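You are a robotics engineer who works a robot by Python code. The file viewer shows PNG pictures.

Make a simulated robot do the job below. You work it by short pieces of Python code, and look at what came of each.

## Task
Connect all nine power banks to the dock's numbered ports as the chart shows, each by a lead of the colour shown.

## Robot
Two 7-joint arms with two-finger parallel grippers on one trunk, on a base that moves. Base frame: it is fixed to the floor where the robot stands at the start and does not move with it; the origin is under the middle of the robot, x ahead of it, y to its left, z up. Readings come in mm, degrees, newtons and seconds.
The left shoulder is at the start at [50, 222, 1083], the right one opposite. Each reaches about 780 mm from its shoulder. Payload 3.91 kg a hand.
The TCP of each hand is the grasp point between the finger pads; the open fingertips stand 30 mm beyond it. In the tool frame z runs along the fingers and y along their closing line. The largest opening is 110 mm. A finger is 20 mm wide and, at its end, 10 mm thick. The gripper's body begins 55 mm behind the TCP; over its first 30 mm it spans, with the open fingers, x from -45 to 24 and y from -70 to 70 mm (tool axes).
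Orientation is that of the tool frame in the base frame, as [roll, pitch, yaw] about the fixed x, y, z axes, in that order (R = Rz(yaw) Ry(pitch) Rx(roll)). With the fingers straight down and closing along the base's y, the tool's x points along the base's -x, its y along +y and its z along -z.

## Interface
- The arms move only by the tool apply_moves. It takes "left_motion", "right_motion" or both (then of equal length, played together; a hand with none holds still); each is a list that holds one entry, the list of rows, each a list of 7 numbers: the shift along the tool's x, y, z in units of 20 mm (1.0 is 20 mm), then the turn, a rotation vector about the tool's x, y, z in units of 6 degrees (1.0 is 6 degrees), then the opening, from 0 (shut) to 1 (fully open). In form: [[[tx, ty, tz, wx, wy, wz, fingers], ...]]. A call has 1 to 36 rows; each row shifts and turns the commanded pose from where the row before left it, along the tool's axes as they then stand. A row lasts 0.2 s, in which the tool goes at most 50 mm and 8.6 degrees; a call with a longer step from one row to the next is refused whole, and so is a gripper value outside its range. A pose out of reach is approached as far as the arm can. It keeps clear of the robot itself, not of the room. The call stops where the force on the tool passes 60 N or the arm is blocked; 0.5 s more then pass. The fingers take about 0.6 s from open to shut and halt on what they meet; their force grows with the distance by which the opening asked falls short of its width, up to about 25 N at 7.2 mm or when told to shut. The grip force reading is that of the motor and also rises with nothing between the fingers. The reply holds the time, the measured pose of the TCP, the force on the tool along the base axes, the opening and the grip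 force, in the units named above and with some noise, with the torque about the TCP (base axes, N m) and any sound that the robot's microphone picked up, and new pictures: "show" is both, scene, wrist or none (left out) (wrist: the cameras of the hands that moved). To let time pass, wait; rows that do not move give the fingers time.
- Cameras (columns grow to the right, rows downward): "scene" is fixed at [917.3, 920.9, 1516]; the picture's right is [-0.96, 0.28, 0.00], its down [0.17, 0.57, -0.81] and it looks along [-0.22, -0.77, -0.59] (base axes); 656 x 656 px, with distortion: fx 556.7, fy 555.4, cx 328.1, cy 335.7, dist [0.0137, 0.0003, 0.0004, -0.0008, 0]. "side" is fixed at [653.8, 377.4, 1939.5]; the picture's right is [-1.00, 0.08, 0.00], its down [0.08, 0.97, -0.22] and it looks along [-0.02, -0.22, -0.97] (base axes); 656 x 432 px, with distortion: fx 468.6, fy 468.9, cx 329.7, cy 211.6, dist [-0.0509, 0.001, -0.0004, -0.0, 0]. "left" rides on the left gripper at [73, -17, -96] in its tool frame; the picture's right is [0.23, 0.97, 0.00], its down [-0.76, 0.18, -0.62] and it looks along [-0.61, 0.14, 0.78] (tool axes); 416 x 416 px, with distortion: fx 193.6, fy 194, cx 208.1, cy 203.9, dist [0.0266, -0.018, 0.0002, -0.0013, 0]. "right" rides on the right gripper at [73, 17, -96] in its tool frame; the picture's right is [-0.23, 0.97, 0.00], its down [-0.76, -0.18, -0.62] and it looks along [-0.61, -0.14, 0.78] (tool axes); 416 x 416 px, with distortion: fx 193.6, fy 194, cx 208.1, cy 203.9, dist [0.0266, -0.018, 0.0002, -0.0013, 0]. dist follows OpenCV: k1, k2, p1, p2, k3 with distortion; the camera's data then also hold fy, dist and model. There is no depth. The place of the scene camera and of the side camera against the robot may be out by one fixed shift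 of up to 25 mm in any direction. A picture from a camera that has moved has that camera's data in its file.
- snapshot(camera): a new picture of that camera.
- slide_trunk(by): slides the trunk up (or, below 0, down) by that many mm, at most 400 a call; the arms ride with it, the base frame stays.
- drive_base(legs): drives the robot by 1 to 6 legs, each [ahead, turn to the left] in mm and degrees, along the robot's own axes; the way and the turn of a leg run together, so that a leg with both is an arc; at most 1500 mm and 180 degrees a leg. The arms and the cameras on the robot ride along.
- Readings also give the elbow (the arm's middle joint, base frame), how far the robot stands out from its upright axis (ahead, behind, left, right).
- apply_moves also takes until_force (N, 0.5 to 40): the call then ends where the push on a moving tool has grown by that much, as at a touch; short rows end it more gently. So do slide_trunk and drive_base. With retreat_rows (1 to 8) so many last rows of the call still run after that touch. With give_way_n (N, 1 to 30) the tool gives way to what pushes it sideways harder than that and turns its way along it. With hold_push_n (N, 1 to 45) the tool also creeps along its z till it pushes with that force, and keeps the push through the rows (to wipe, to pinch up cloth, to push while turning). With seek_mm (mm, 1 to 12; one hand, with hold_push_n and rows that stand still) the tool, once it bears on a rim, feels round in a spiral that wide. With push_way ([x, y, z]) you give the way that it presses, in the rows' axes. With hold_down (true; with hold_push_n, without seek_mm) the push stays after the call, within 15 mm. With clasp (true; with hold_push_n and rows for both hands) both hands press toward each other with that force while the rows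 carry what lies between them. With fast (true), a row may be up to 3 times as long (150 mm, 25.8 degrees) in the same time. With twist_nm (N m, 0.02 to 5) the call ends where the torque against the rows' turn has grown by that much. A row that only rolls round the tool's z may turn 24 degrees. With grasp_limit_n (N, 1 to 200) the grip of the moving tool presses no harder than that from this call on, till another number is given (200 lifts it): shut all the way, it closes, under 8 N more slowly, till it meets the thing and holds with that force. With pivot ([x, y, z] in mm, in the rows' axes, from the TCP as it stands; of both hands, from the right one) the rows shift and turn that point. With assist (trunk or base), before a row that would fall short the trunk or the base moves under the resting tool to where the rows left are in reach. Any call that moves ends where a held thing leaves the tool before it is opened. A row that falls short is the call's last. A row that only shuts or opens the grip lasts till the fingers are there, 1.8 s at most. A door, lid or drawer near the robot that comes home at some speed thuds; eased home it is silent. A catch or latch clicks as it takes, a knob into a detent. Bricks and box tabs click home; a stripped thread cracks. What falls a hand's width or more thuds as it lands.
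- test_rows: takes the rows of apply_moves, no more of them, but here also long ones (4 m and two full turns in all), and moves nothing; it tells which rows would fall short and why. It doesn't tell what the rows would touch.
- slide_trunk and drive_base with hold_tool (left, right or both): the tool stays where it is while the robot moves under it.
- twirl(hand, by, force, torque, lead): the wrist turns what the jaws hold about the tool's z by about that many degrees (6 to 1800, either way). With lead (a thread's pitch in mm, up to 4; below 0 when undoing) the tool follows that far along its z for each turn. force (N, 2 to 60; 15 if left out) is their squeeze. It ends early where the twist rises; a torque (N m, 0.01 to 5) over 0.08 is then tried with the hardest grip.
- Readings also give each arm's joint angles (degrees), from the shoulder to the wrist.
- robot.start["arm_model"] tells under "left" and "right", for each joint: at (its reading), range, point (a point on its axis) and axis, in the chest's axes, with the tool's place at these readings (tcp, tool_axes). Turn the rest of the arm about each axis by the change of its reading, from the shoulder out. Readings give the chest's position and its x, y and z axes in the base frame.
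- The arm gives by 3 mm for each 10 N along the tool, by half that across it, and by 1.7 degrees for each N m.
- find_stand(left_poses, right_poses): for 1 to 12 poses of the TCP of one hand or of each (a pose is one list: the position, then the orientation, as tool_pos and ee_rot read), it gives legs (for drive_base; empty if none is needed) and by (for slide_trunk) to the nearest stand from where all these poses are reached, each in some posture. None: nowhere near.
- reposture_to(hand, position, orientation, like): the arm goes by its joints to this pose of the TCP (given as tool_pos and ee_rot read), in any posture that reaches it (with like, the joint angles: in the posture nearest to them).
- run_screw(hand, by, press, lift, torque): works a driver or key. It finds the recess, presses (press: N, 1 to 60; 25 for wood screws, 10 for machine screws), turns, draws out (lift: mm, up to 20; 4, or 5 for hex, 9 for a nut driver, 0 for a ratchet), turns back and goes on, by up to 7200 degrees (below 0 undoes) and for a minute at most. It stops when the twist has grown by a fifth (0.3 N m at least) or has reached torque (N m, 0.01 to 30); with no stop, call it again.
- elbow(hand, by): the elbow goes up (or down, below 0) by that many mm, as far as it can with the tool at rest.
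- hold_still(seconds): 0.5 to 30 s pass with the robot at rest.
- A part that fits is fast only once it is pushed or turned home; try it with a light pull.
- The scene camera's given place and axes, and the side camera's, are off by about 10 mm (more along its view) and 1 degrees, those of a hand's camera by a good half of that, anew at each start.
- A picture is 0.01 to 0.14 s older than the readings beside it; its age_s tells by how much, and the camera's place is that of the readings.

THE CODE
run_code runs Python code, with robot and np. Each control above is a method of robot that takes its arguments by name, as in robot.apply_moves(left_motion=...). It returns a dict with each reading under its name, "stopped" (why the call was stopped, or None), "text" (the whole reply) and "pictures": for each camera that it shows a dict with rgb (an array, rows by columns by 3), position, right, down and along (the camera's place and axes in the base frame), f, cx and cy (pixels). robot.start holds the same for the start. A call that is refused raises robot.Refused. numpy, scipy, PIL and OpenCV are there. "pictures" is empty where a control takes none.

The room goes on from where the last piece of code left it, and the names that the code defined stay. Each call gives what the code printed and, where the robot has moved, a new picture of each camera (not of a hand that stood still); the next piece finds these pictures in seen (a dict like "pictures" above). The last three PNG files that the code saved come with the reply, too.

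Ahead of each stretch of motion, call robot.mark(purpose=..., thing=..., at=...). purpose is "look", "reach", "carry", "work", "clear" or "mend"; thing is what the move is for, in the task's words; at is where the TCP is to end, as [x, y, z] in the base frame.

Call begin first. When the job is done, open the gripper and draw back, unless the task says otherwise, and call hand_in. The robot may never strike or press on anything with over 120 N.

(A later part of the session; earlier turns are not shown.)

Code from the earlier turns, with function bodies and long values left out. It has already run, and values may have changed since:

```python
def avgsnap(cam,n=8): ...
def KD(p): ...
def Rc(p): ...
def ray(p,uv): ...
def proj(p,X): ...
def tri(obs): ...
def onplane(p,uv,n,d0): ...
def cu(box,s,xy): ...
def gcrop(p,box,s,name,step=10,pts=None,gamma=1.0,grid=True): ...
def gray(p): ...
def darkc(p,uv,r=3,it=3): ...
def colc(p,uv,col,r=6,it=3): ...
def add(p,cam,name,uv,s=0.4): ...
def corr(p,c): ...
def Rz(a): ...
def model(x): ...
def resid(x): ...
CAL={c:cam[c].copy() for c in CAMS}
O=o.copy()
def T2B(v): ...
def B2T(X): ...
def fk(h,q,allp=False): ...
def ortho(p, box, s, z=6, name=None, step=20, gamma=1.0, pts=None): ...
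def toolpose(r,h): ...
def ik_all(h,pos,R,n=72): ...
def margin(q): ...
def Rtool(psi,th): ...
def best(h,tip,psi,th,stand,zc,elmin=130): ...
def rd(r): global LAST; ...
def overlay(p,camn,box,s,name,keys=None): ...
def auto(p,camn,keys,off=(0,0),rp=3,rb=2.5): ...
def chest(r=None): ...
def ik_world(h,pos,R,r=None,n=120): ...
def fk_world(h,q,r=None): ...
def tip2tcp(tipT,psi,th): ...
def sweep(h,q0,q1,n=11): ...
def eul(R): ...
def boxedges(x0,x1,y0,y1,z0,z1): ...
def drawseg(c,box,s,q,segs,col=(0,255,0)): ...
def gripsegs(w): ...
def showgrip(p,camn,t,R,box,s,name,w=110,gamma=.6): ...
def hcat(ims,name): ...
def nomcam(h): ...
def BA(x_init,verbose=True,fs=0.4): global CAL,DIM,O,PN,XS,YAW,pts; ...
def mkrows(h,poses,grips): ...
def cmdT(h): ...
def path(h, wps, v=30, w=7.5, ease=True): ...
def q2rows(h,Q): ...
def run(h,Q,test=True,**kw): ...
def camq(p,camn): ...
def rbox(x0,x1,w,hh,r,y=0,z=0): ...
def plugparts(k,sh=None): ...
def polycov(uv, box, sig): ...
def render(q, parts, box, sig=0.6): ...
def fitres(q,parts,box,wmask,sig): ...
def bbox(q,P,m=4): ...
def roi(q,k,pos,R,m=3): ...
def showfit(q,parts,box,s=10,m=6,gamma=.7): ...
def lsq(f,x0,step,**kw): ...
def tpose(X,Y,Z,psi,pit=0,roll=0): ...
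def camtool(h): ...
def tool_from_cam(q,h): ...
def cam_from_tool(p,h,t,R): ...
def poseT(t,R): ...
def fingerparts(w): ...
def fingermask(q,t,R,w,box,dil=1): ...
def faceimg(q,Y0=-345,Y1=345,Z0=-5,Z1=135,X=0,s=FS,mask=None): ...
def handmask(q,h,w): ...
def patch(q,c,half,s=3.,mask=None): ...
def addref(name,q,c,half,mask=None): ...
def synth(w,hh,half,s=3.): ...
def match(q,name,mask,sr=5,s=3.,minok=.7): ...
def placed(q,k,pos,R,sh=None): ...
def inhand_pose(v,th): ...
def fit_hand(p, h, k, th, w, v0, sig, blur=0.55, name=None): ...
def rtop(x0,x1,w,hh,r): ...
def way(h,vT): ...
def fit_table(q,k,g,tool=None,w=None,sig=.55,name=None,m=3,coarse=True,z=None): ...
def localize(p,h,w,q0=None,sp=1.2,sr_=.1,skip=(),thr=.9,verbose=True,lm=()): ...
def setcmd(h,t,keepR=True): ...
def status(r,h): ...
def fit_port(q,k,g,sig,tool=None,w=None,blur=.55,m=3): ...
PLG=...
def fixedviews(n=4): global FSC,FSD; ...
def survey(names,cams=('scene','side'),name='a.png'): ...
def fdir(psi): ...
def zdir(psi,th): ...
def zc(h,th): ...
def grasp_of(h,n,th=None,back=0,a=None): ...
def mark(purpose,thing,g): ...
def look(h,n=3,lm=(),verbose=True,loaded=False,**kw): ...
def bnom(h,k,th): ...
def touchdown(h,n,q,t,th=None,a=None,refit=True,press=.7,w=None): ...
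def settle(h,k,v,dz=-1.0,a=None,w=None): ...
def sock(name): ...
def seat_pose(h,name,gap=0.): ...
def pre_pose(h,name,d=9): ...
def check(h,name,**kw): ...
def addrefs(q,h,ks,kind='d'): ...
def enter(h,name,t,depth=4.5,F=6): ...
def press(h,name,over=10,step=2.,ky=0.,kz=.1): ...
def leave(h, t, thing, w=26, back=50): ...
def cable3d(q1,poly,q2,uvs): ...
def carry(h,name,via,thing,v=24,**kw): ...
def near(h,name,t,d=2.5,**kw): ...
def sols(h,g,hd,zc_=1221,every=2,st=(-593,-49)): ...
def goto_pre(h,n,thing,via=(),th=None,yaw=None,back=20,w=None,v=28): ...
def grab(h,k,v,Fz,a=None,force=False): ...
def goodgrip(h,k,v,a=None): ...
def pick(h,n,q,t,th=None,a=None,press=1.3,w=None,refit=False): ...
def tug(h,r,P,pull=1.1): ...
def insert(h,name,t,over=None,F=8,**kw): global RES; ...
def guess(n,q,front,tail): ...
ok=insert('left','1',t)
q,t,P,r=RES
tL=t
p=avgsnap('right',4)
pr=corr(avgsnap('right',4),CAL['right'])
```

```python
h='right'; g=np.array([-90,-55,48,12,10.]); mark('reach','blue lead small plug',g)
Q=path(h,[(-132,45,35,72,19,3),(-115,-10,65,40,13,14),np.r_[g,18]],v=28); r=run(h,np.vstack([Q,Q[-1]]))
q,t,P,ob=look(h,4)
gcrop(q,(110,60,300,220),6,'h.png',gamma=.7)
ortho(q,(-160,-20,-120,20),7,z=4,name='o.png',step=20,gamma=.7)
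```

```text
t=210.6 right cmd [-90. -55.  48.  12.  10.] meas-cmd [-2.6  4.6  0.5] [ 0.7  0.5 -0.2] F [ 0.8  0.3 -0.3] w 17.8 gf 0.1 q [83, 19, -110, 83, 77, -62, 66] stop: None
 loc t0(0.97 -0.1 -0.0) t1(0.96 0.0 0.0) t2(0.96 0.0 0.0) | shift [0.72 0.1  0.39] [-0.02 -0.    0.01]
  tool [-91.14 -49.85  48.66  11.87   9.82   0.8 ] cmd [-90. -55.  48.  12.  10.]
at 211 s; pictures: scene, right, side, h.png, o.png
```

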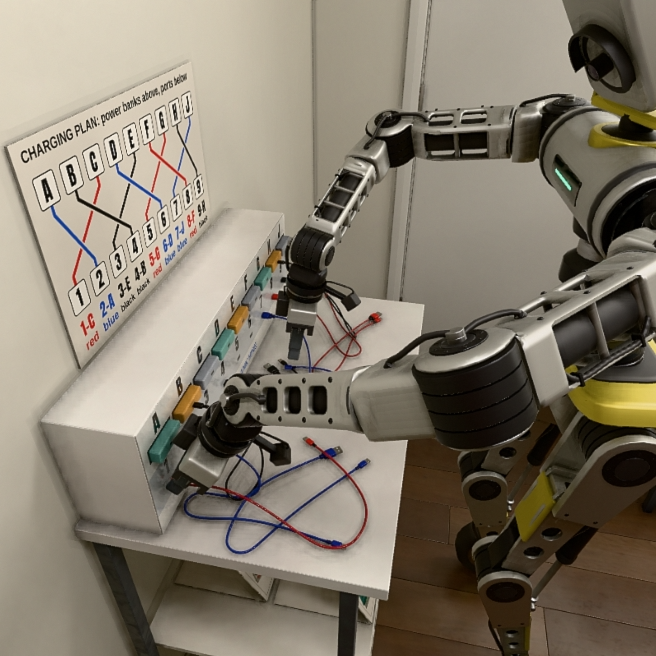

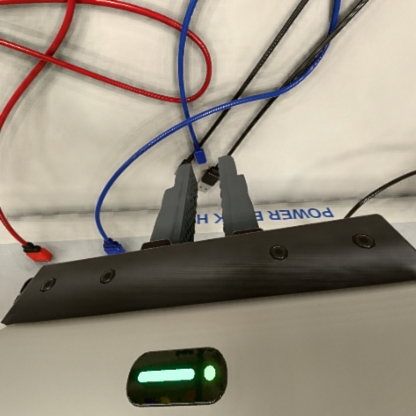

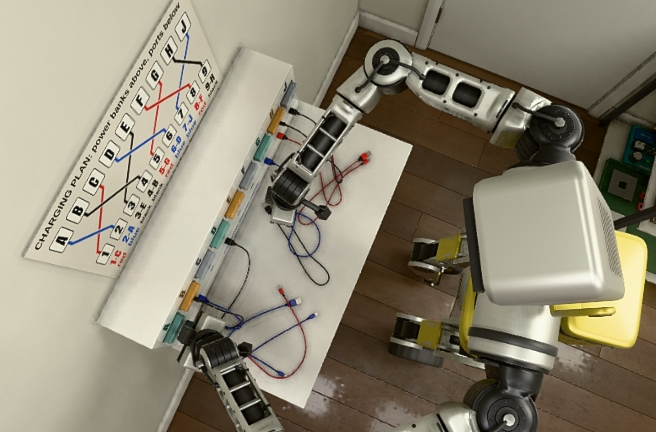

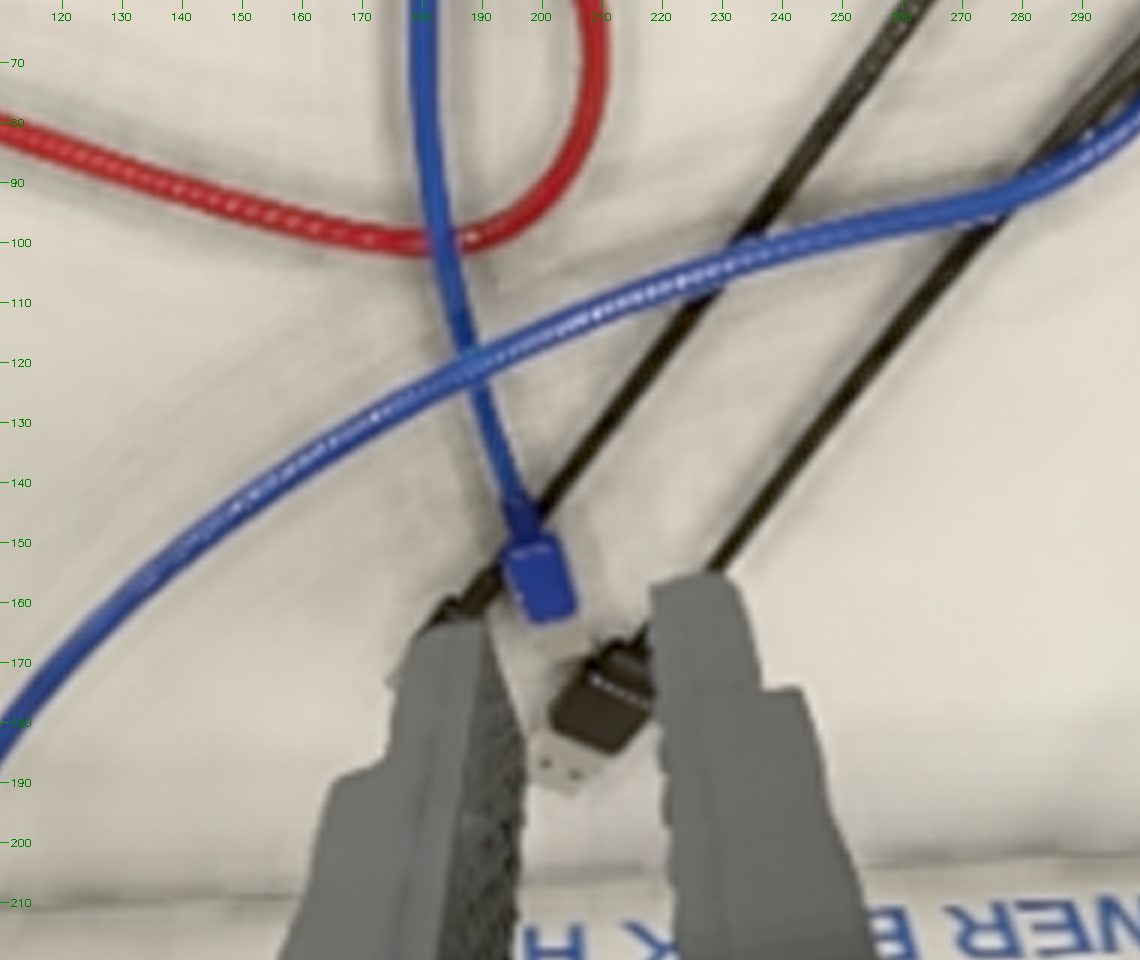

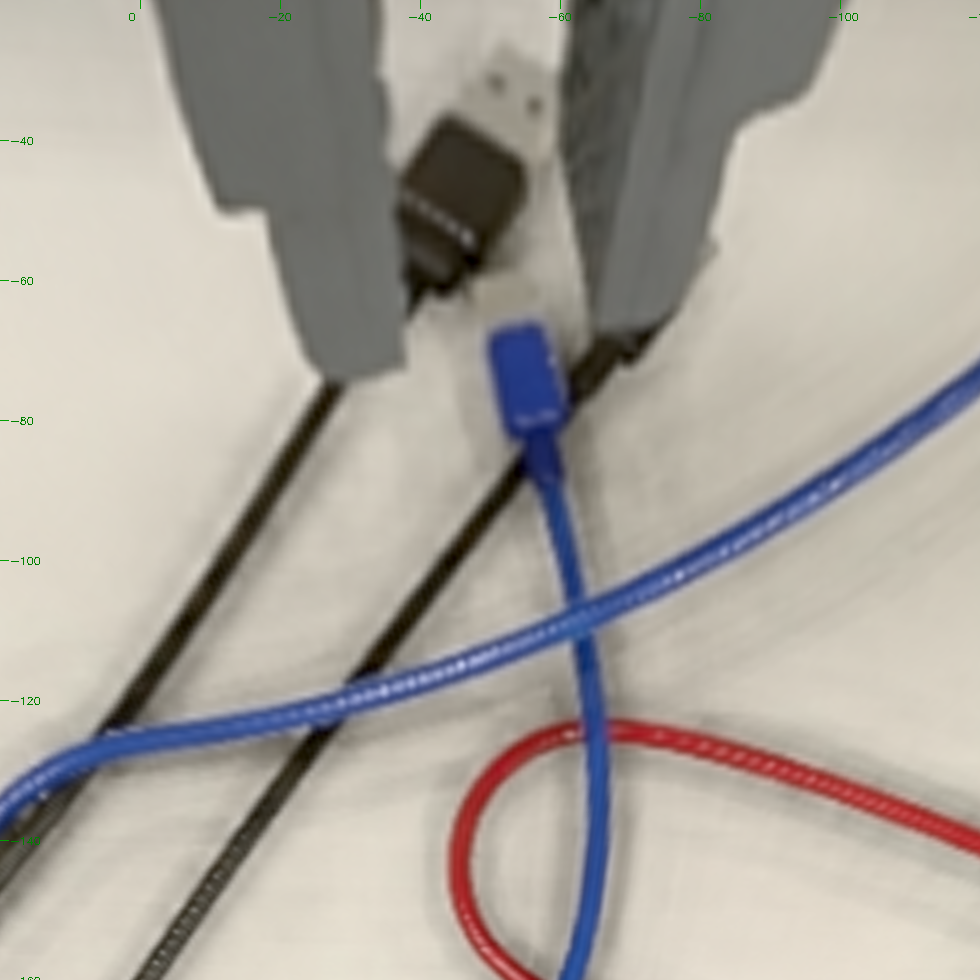

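```python
qR,tR=q,t
fixedviews(10)
ortho(FSD,(-300,-60,-350,-30),4.5,z=4,name='o.png',step=20,gamma=.8)
gcrop(FSC,(300,280,400,380),12,'s.png',gamma=.7)
gcrop(qR,(0,0,220,140),6,'h.png',gamma=.7)
```

```text
at 211 s; pictures: o.png, s.png, h.png
```

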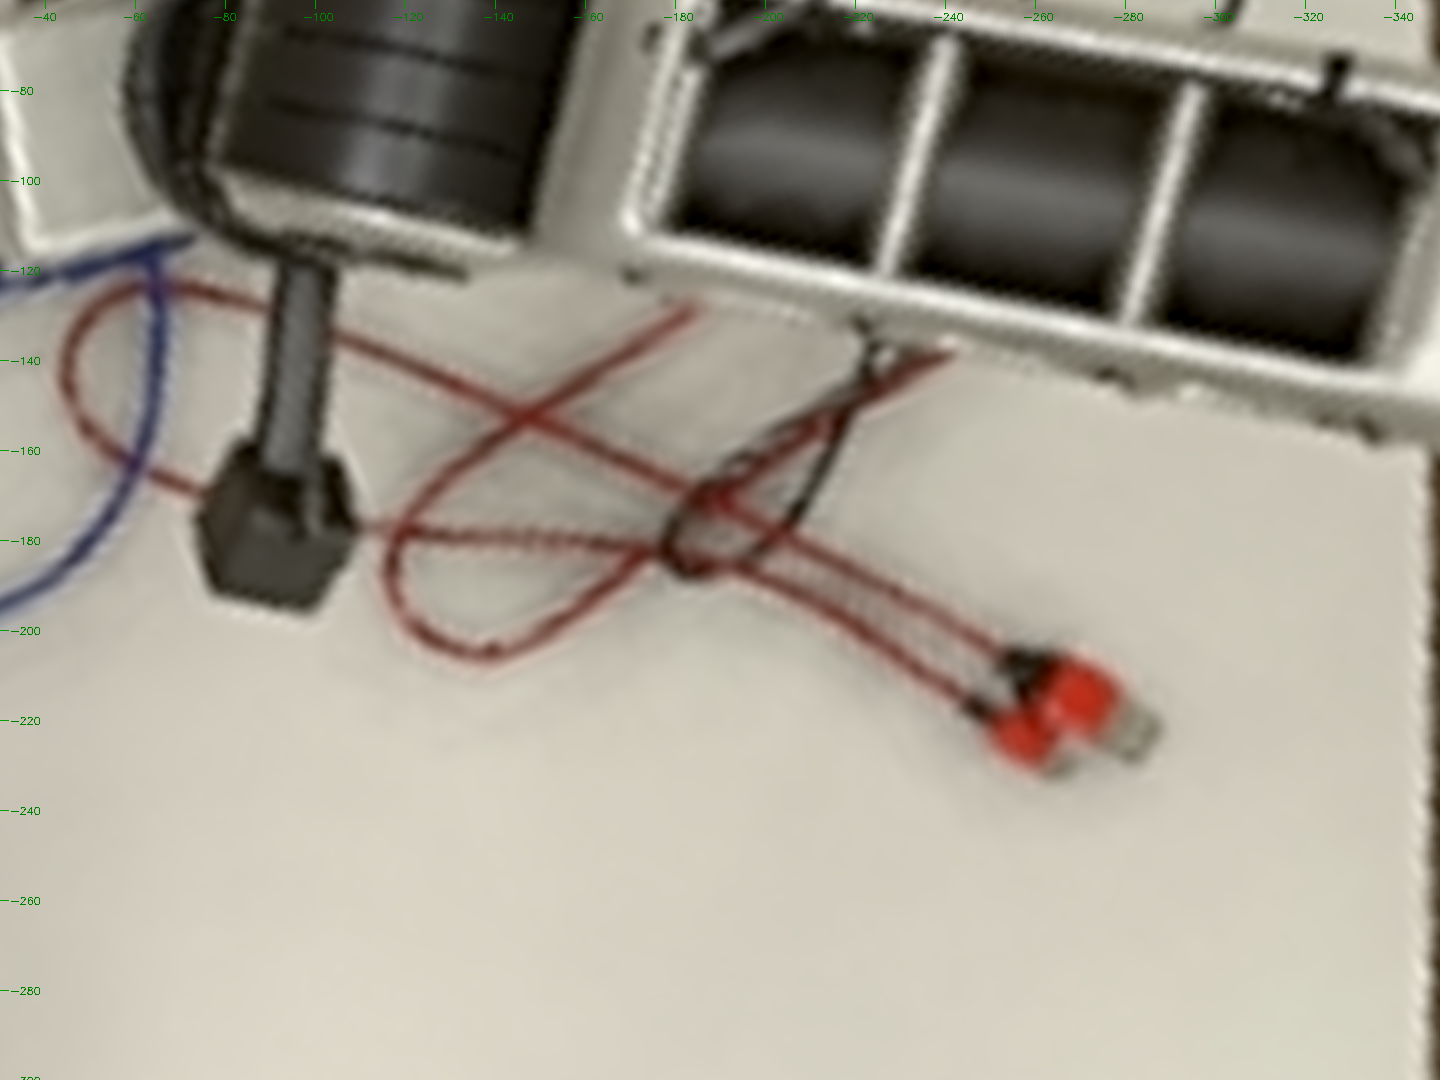

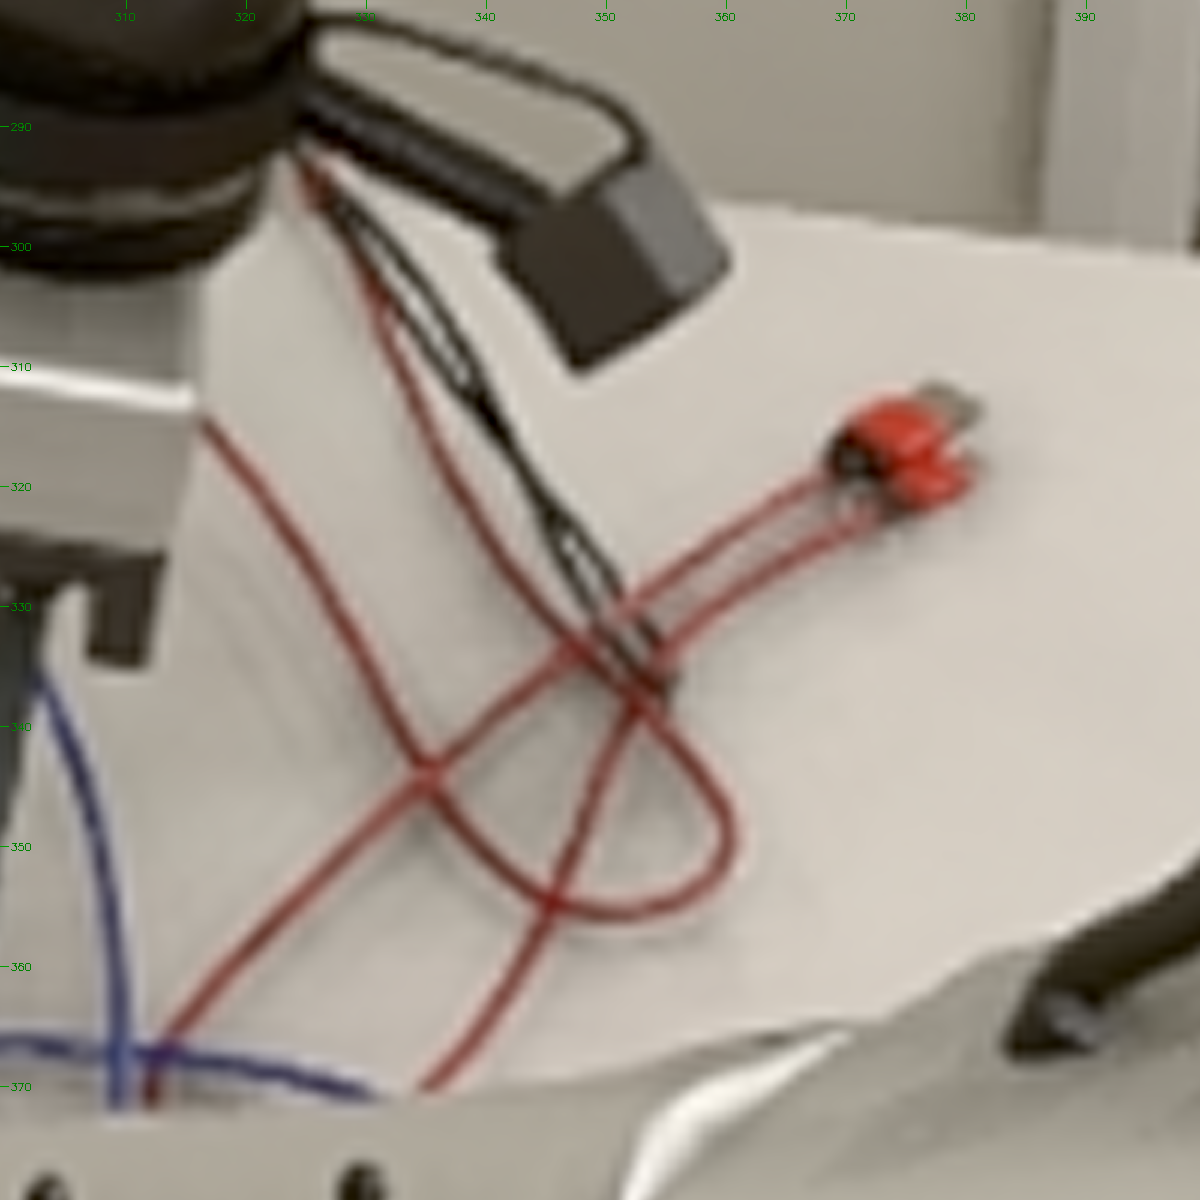

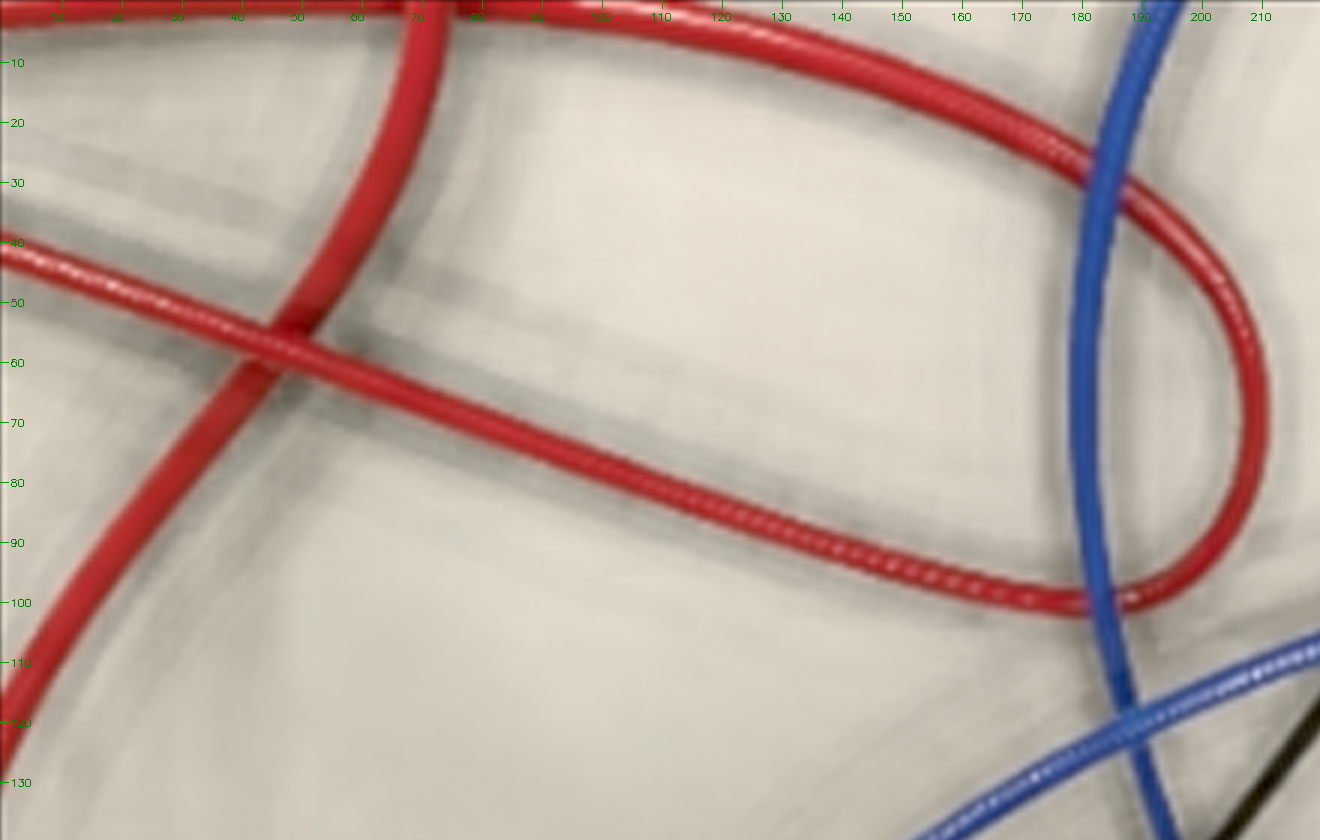

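```python
h='right'; setcmd(h,tR,keepR=False); yaw,th=-33,15
g=np.array([-79,-25,zc(h,th)+.1,yaw,th]); e=g+[-5,36,0,12,0]
mark('reach','black lead behind its big plug',g)
Q=path(h,[np.r_[g+[-3,0,20,4,0],13]],v=20); r=run(h,np.vstack([Q,Q[-1]]))
q,t,P,ob=look(h,3)
C=[T2B(np.r_[(g[:3]+fdir(yaw)*a+fdir(yaw+90)*b)[:2],0]) for a in(-10,10) for b in(-16.5,-6.5,6.5,16.5)]
gcrop(q,(130,90,290,210),7,'h.png',gamma=.7,pts=[proj(q,X) for X in C])
```

```text
t=212.7 right cmd [-82.   -25.    23.99 -29.    15.  ] meas-cmd [0.2 0.8 0.8] [-0.3  0.1 -0. ] F [1.  0.1 0.5] w 12.9 gf 0.0 q [79, 6, -111, 69, 72, -70, 108] stop: None
 loc t1(0.91 -0.0 0.1) t2(0.93 -0.1 0.1) t3(0.93 0.2 -0.0) t4(0.96 0.0 -0.2) | shift [ 1.31  0.34 -0.3 ] [0.01 0.01 0.02]
  tool [-80.48 -23.8   24.53 -29.05  15.05  -0.27] cmd [-82.   -25.    23.99 -29.    15.  ]
at 213 s; pictures: scene, right, side, h.png
```

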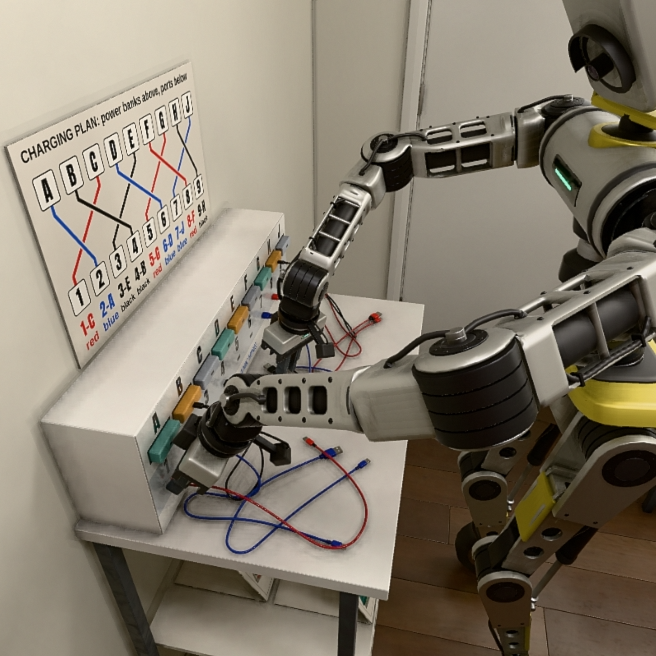

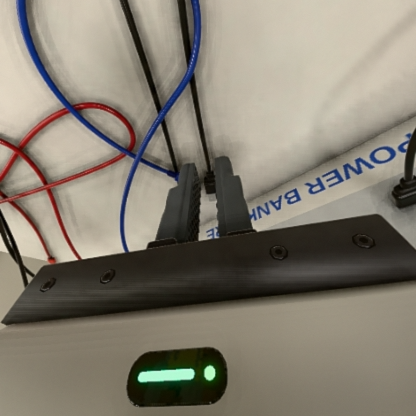

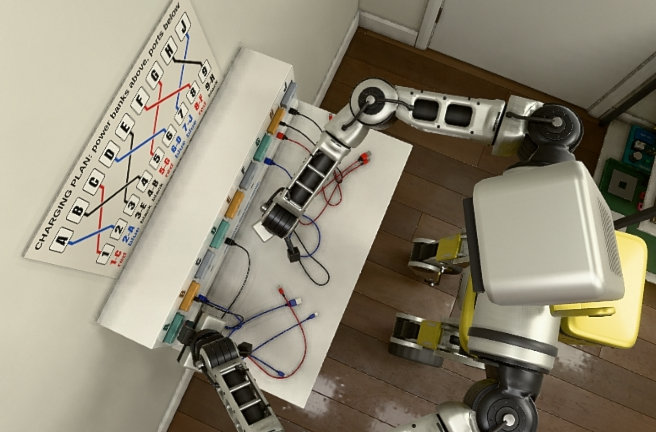

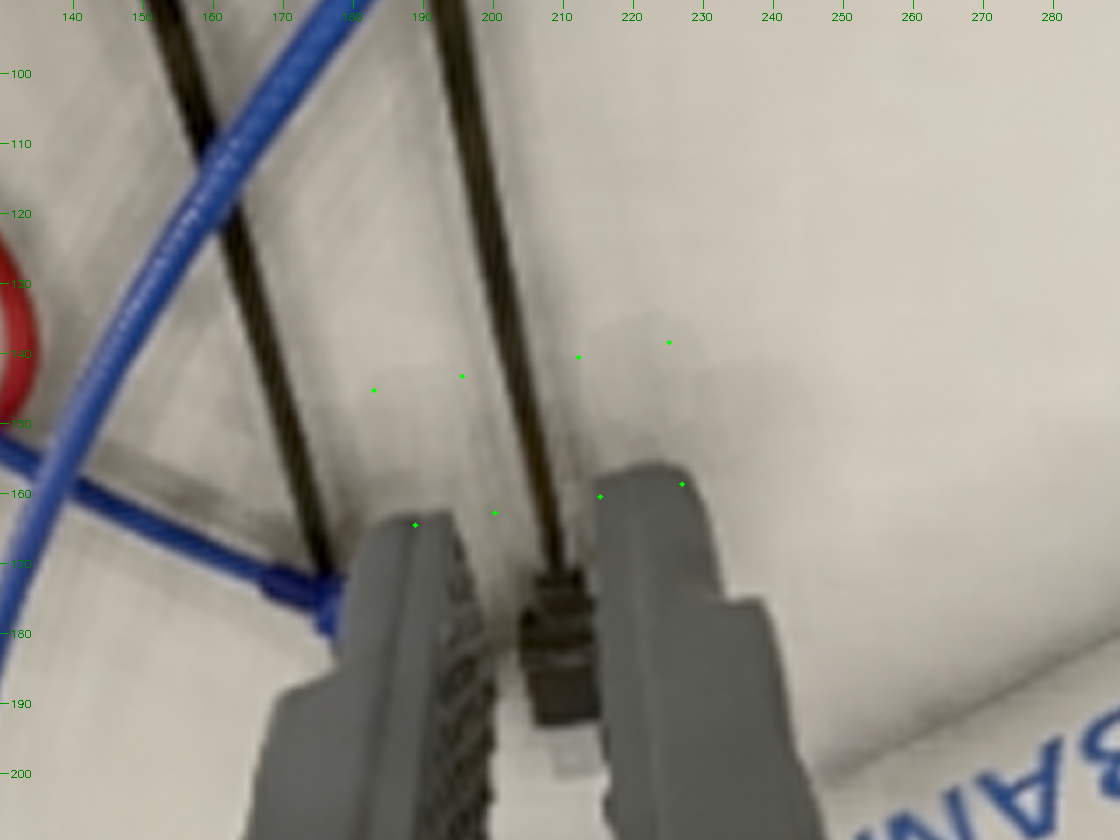

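```python
h='right'; setcmd(h,t); mark('work','black lead, slid clear of the blue plug',e)
Q=[np.r_[g+[-1,0,10,2,0],13],np.r_[g+[0,0,3,0,0],13],np.r_[g,13],np.r_[g,13]]+[np.r_[g+(e-g)*s,13] for s in (.15,.45,.75,.95,1)]
r=run(h,Q,show='none')
for yw in (-100,-85,-70):
    hv=np.array([-238,-245,75,yw,25.])
    Q=path(h,[np.r_[e+[-3,0,22,0,0],15],(-135,-15,90,-35,18,15),(-215,-150,130,(yw-35)/2-8,22,20),np.r_[hv,20]],v=30)
    tr=robot.test_rows(right_motion=[q2rows(h,Q)[1]])['text']; print(yw,tr)
    if tr.startswith('every row'): break
mark('reach','red lead big plug',hv); r=run(h,np.vstack([Q,Q[-1]]))
fixedviews(5); ortho(FSD,(-340,20,-360,360),2,z=4,name='o.png',step=40,gamma=.8)
qR=corr(avgsnap('right',5),CAL['right']); gcrop(qR,(0,0,320,240),4.5,'h.png',gamma=.7,step=20)
```

```text
t=215.0 right cmd [-84.    11.     3.99 -21.    15.  ] meas-cmd [-0.8 -1.9  0.1] [-0.4 -0.2  0.1] F [ 2.2 -3.7  4.8] w 12.8 gf 0.1 q [76, 1, -111, 62, 70, -67, 101] stop: None
-100 right hand would fall short: row 12, 13 (row 12: joint 6, 7 at its end (1 is at the shoulder); short by 5.0 mm and 2.0 degrees; another posture of the arm reaches the last pose; with assist the robot looks for a place from which the rows are in reach)
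-85 every row is in reach
t=218.4 right cmd [-238. -245.   75.  -85.   25.] meas-cmd [-0.  -0.3  0.4] [-0.2 -0.2  0.2] F [-0.1  0.3  0.1] w 20.3 gf 0.0 q [72, 44, -101, 120, 63, -102, 173] stop: None
at 218 s; pictures: scene, right, side, o.png, h.png
```

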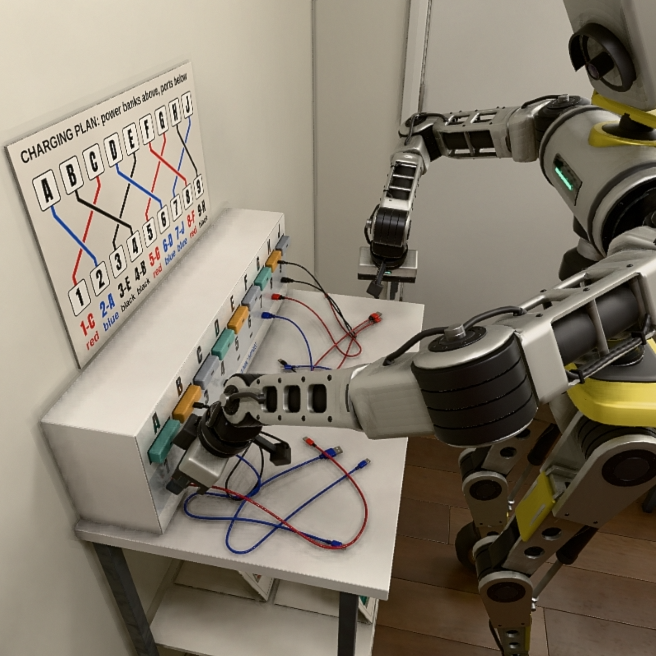

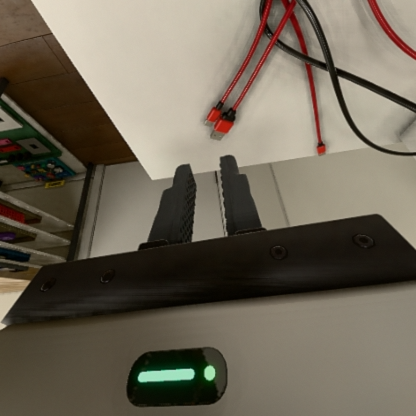

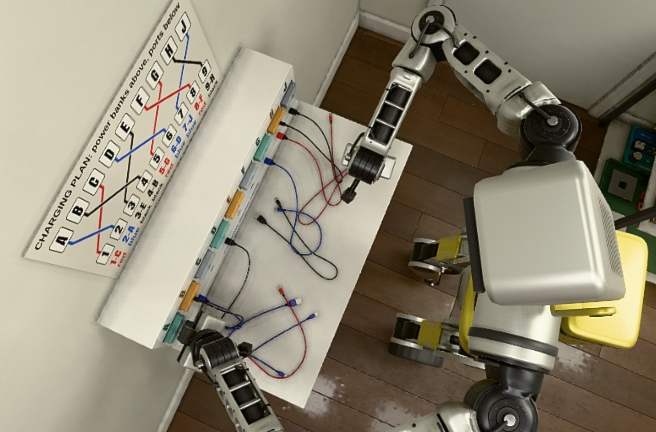

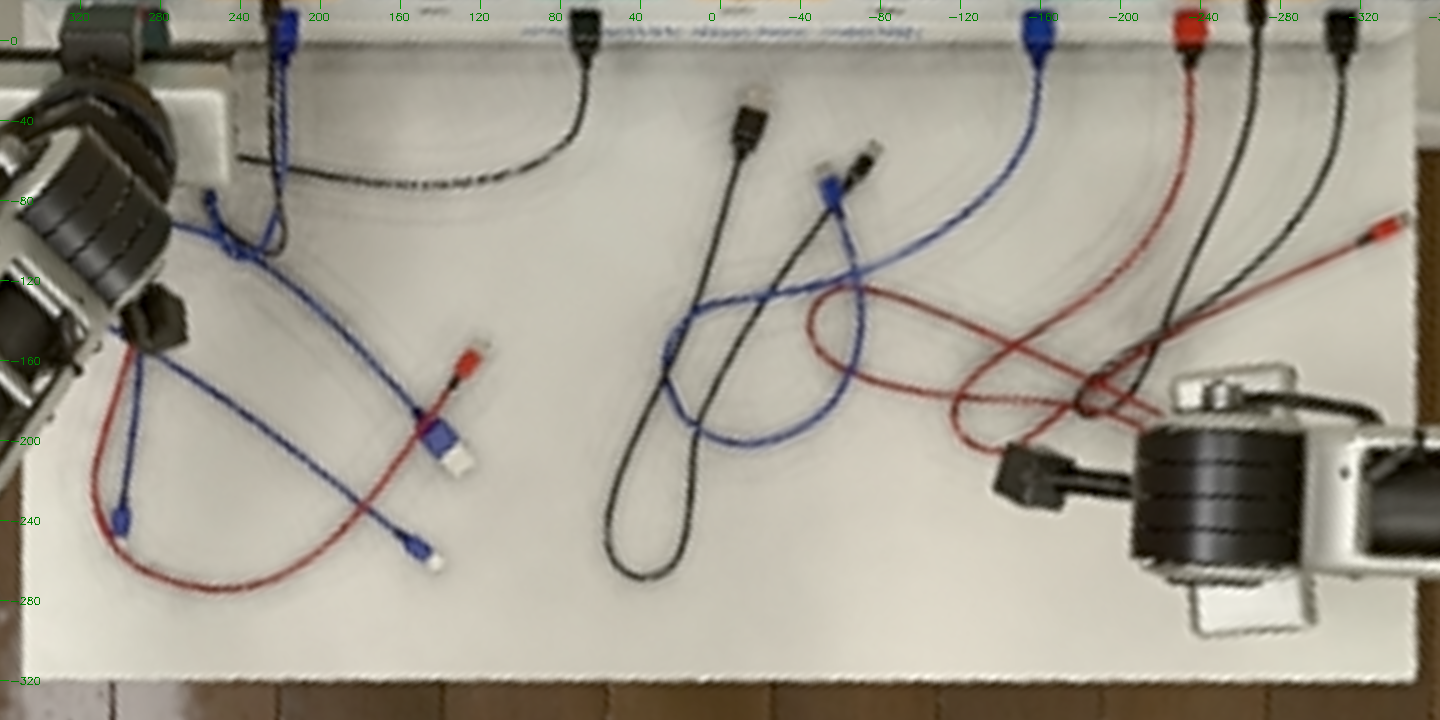

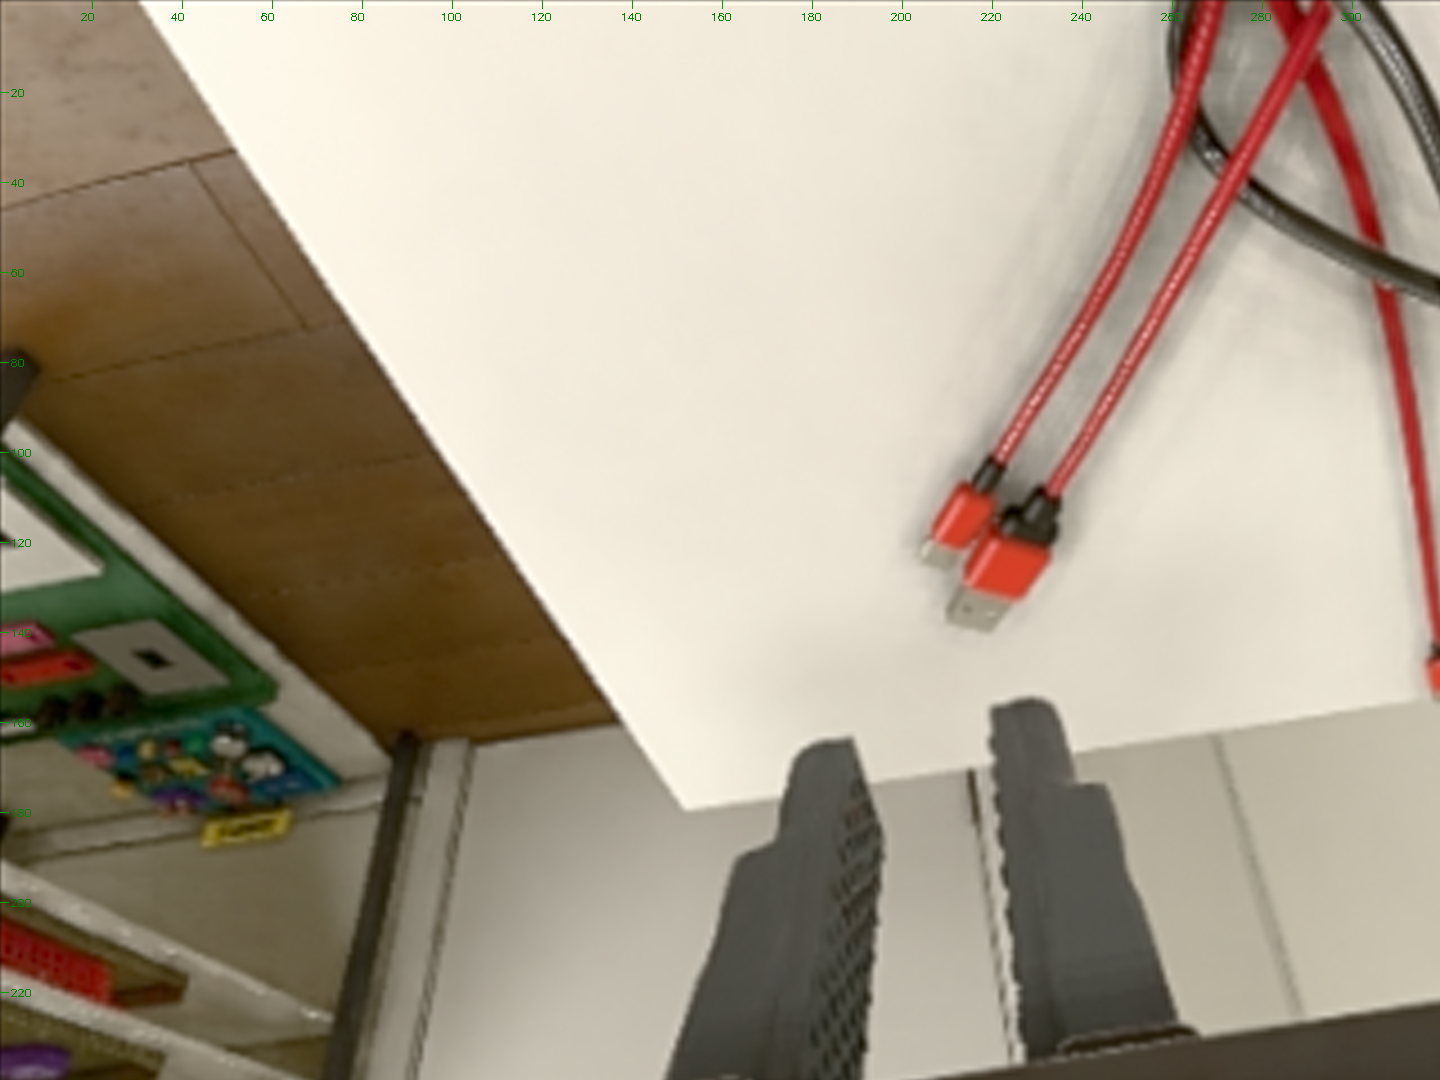

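```python
PLG['K2A']=np.array([-35,-17,-14.]); PLG['K2C']=np.array([-57,-76,-38.]); survey(['K2A'],cams=('side',),name='b.png')
h='left'; c=cmdT(h); w0=np.r_[c[:3]-zdir(c[3],c[4])*50,c[3:],26]
g=grasp_of(h,'K2A',back=20); g2=grasp_of(h,'K2A',back=50); via=[w0,(-135,265,160,-2,35,26),(-150,110,140,-8,35,26)]
Q=path(h,via+[np.r_[g2,26],np.r_[g,26],np.r_[grasp_of(h,'K2A'),26]],v=30); tr=robot.test_rows(left_motion=[q2rows(h,Q)[1]])['text']; print(tr)
if tr.startswith('every row'):
    w0=leave(h,tL,'red lead at port 1',w=26,back=50)
    r=goto_pre(h,'K2A','black lead big plug',via=via,v=30)
    q,t,P,ob=look(h,lm=['K2A'])
    x=fit_table(q,'A',PLG['K2A'],t,LAST[h+'_grip_width'],name='a.png'); print(x[0])
```

```text
K2A [-34.5 -16.9 -17. ] rms 8
every row is in reach
t=219.5 left cmd [-14.11 287.5   63.09  -0.15  35.31] meas-cmd [2.7 0.4 2.3] [0.3 0.1 0.2] F [-0.2 -0.3  0. ] w 25.8 gf 0.1 q [84, 40, -117, 75, 62, -31, 50] stop: None
t=223.7 left cmd [-55.6  -10.49  23.42 -16.97  35.  ] meas-cmd [0.5 1.5 1.4] [0.8 0.5 0.1] F [ 0.1  0.2 -0.3] w 25.8 gf 0.2 q [76, 10, -114, 78, 44, -44, 71] stop: None
 loc t0(0.95 0.1 -0.0) t1(0.92 0.1 0.1) t4(0.95 0.0 -0.2) t6(0.94 -0.1 0.2) p3(1.00 -0.0 -0.0) K2A(1.00 -0.0 -0.1) | shift [ 0.15 -0.28 -1.66] [ 0.03 -0.03 -0.03]
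  tool [-54.11  -9.58  23.9  -16.95  34.42   0.55] cmd [-55.6  -10.49  23.42 -16.97  35.  ]
[-34.38 -16.86 -16.44]
at 224 s; pictures: scene, left, side, b.png, a.png
```

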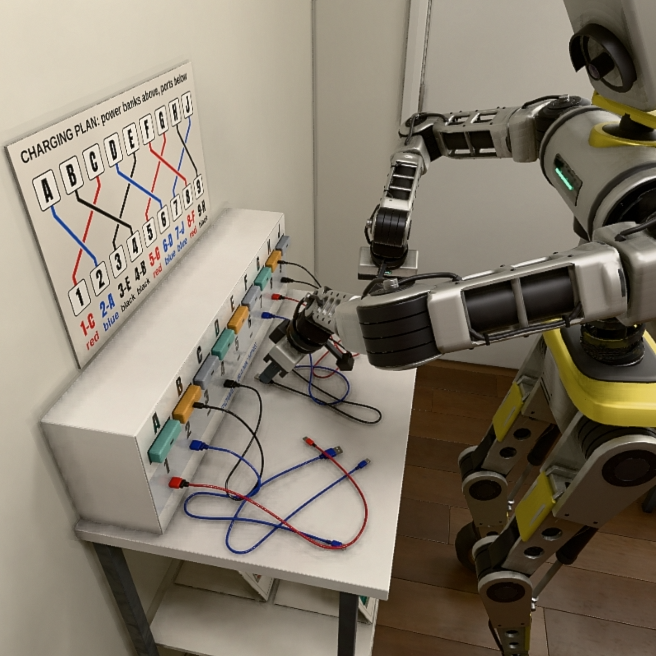

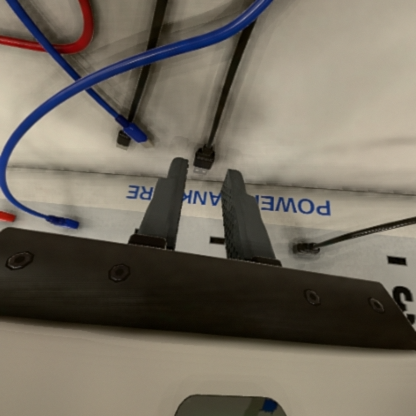

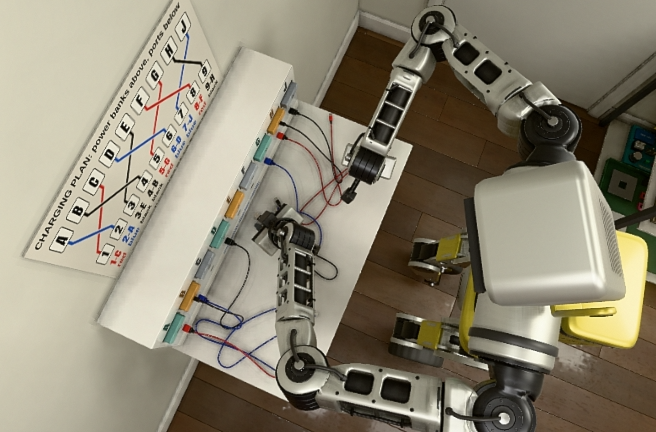

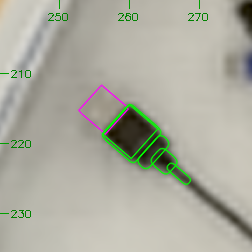

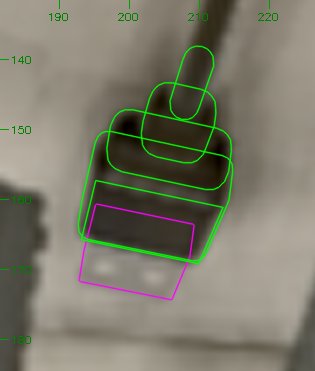

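```python
ok=pick('left','K2A',q,t,a=11.0,press=2.0); print(ok)
```

```text
t=225.1 left cmd [-45.15 -14.2    5.04 -16.97  35.  ] meas-cmd [-0.   0.3  2.1] [-0.2 -0.3 -0.1] F [-2.   1.8  8.1] w 25.8 gf 0.5 q [74, 8, -114, 72, 43, -41, 70] stop: None
  in hand [10.71  0.76 -3.09 -0.    1.13] Fz 8.14
t=226.2 left cmd [-45.15 -14.2    6.54 -16.97  35.  ] meas-cmd [-0.2 -0.1  0.5] [-0.1 -0.5  0.1] F [-0.9  0.9  6.4] w 14.8 gf 25.2 q [73, 8, -114, 72, 42, -41, 70] stop: None
  held [11.8   0.73 -3.09  0.   -0.19]
True
at 226 s; pictures: scene, left, side, b.png
```

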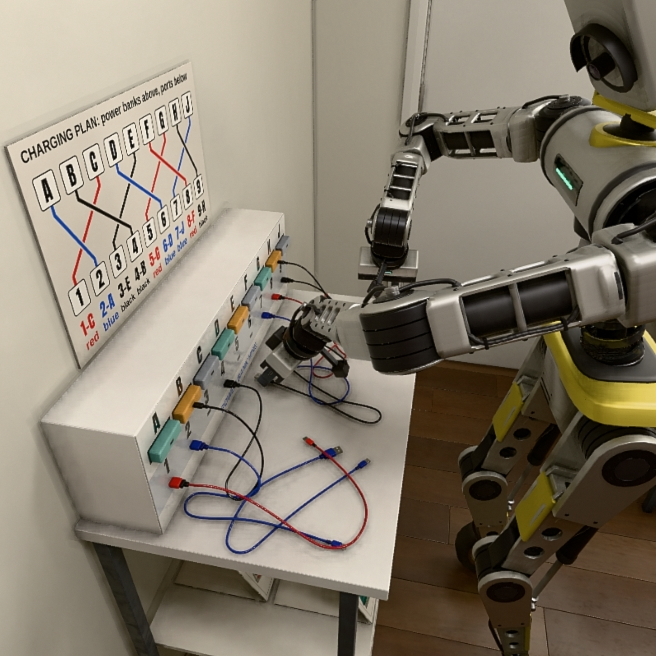

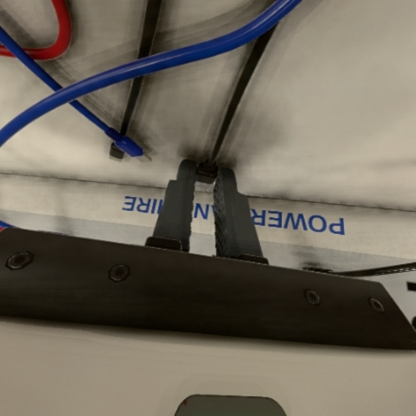

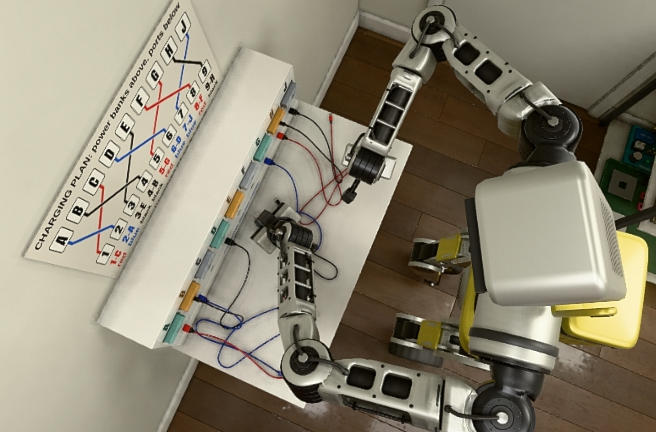

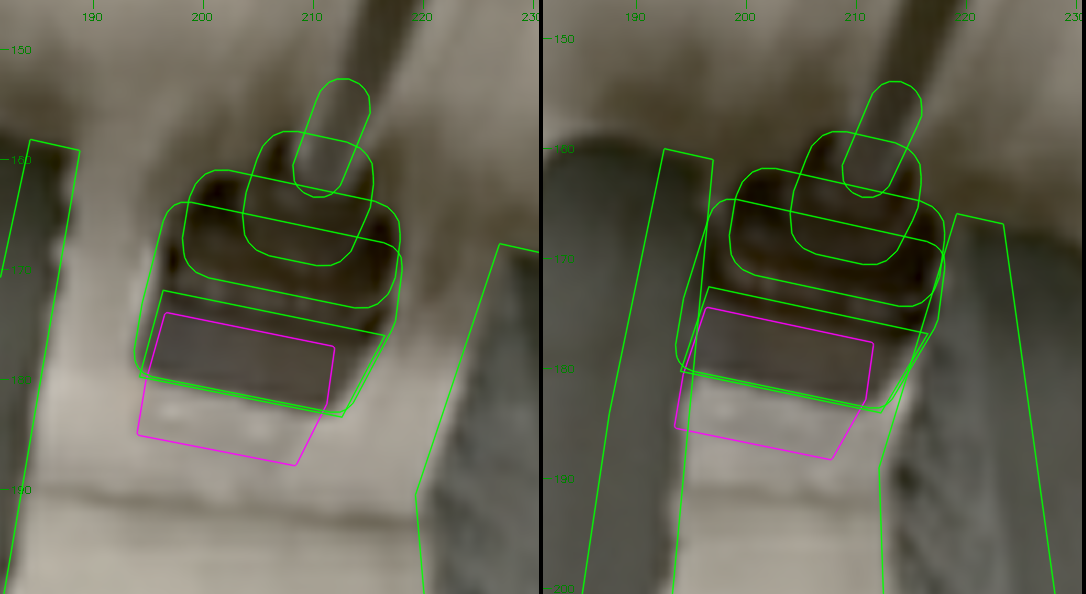

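```python
r=carry('left','3',[(-49,-11,30,-15,35),(-58,25,90,-6,35),(-56,110,97,0,35),(-46,141,74,0,35)],'black lead big plug to port 3',v=20)
q,t,P,ob=check('left','3')
```

```text
t=229.5 left cmd [-32.8  143.5   63.09  -0.    35.  ] meas-cmd [-1.1  1.4 -1.6] [-0.2 -0.  -0.1] F [ 0.2 -0.5 -0.7] w 14.8 gf 24.8 q [82, 29, -113, 86, 45, -46, 75] stop: None
 loc d1(0.98 -0.1 -0.1) d4(0.97 -0.0 -0.0) t0(0.94 -0.0 -0.1) t3(0.95 0.1 0.1) d2(0.97 0.1 0.1) | shift [-0.05 -0.55 -1.4 ] [ 0.01 -0.01  0.01]
  tool [-33.39 143.59  60.07  -0.08  34.99  -0.21] cmd [-32.8  143.5   63.09  -0.    35.  ]
  held was [11.8   0.73 -3.09  0.   -0.19] now [12.24  0.45 -3.08 -0.   -0.27] [12.14  0.23 -2.91 -2.4  -0.28]
  off [-0.59  0.09 -3.02 -0.08 -0.01]
at 230 s; pictures: scene, left, side, a.png
```

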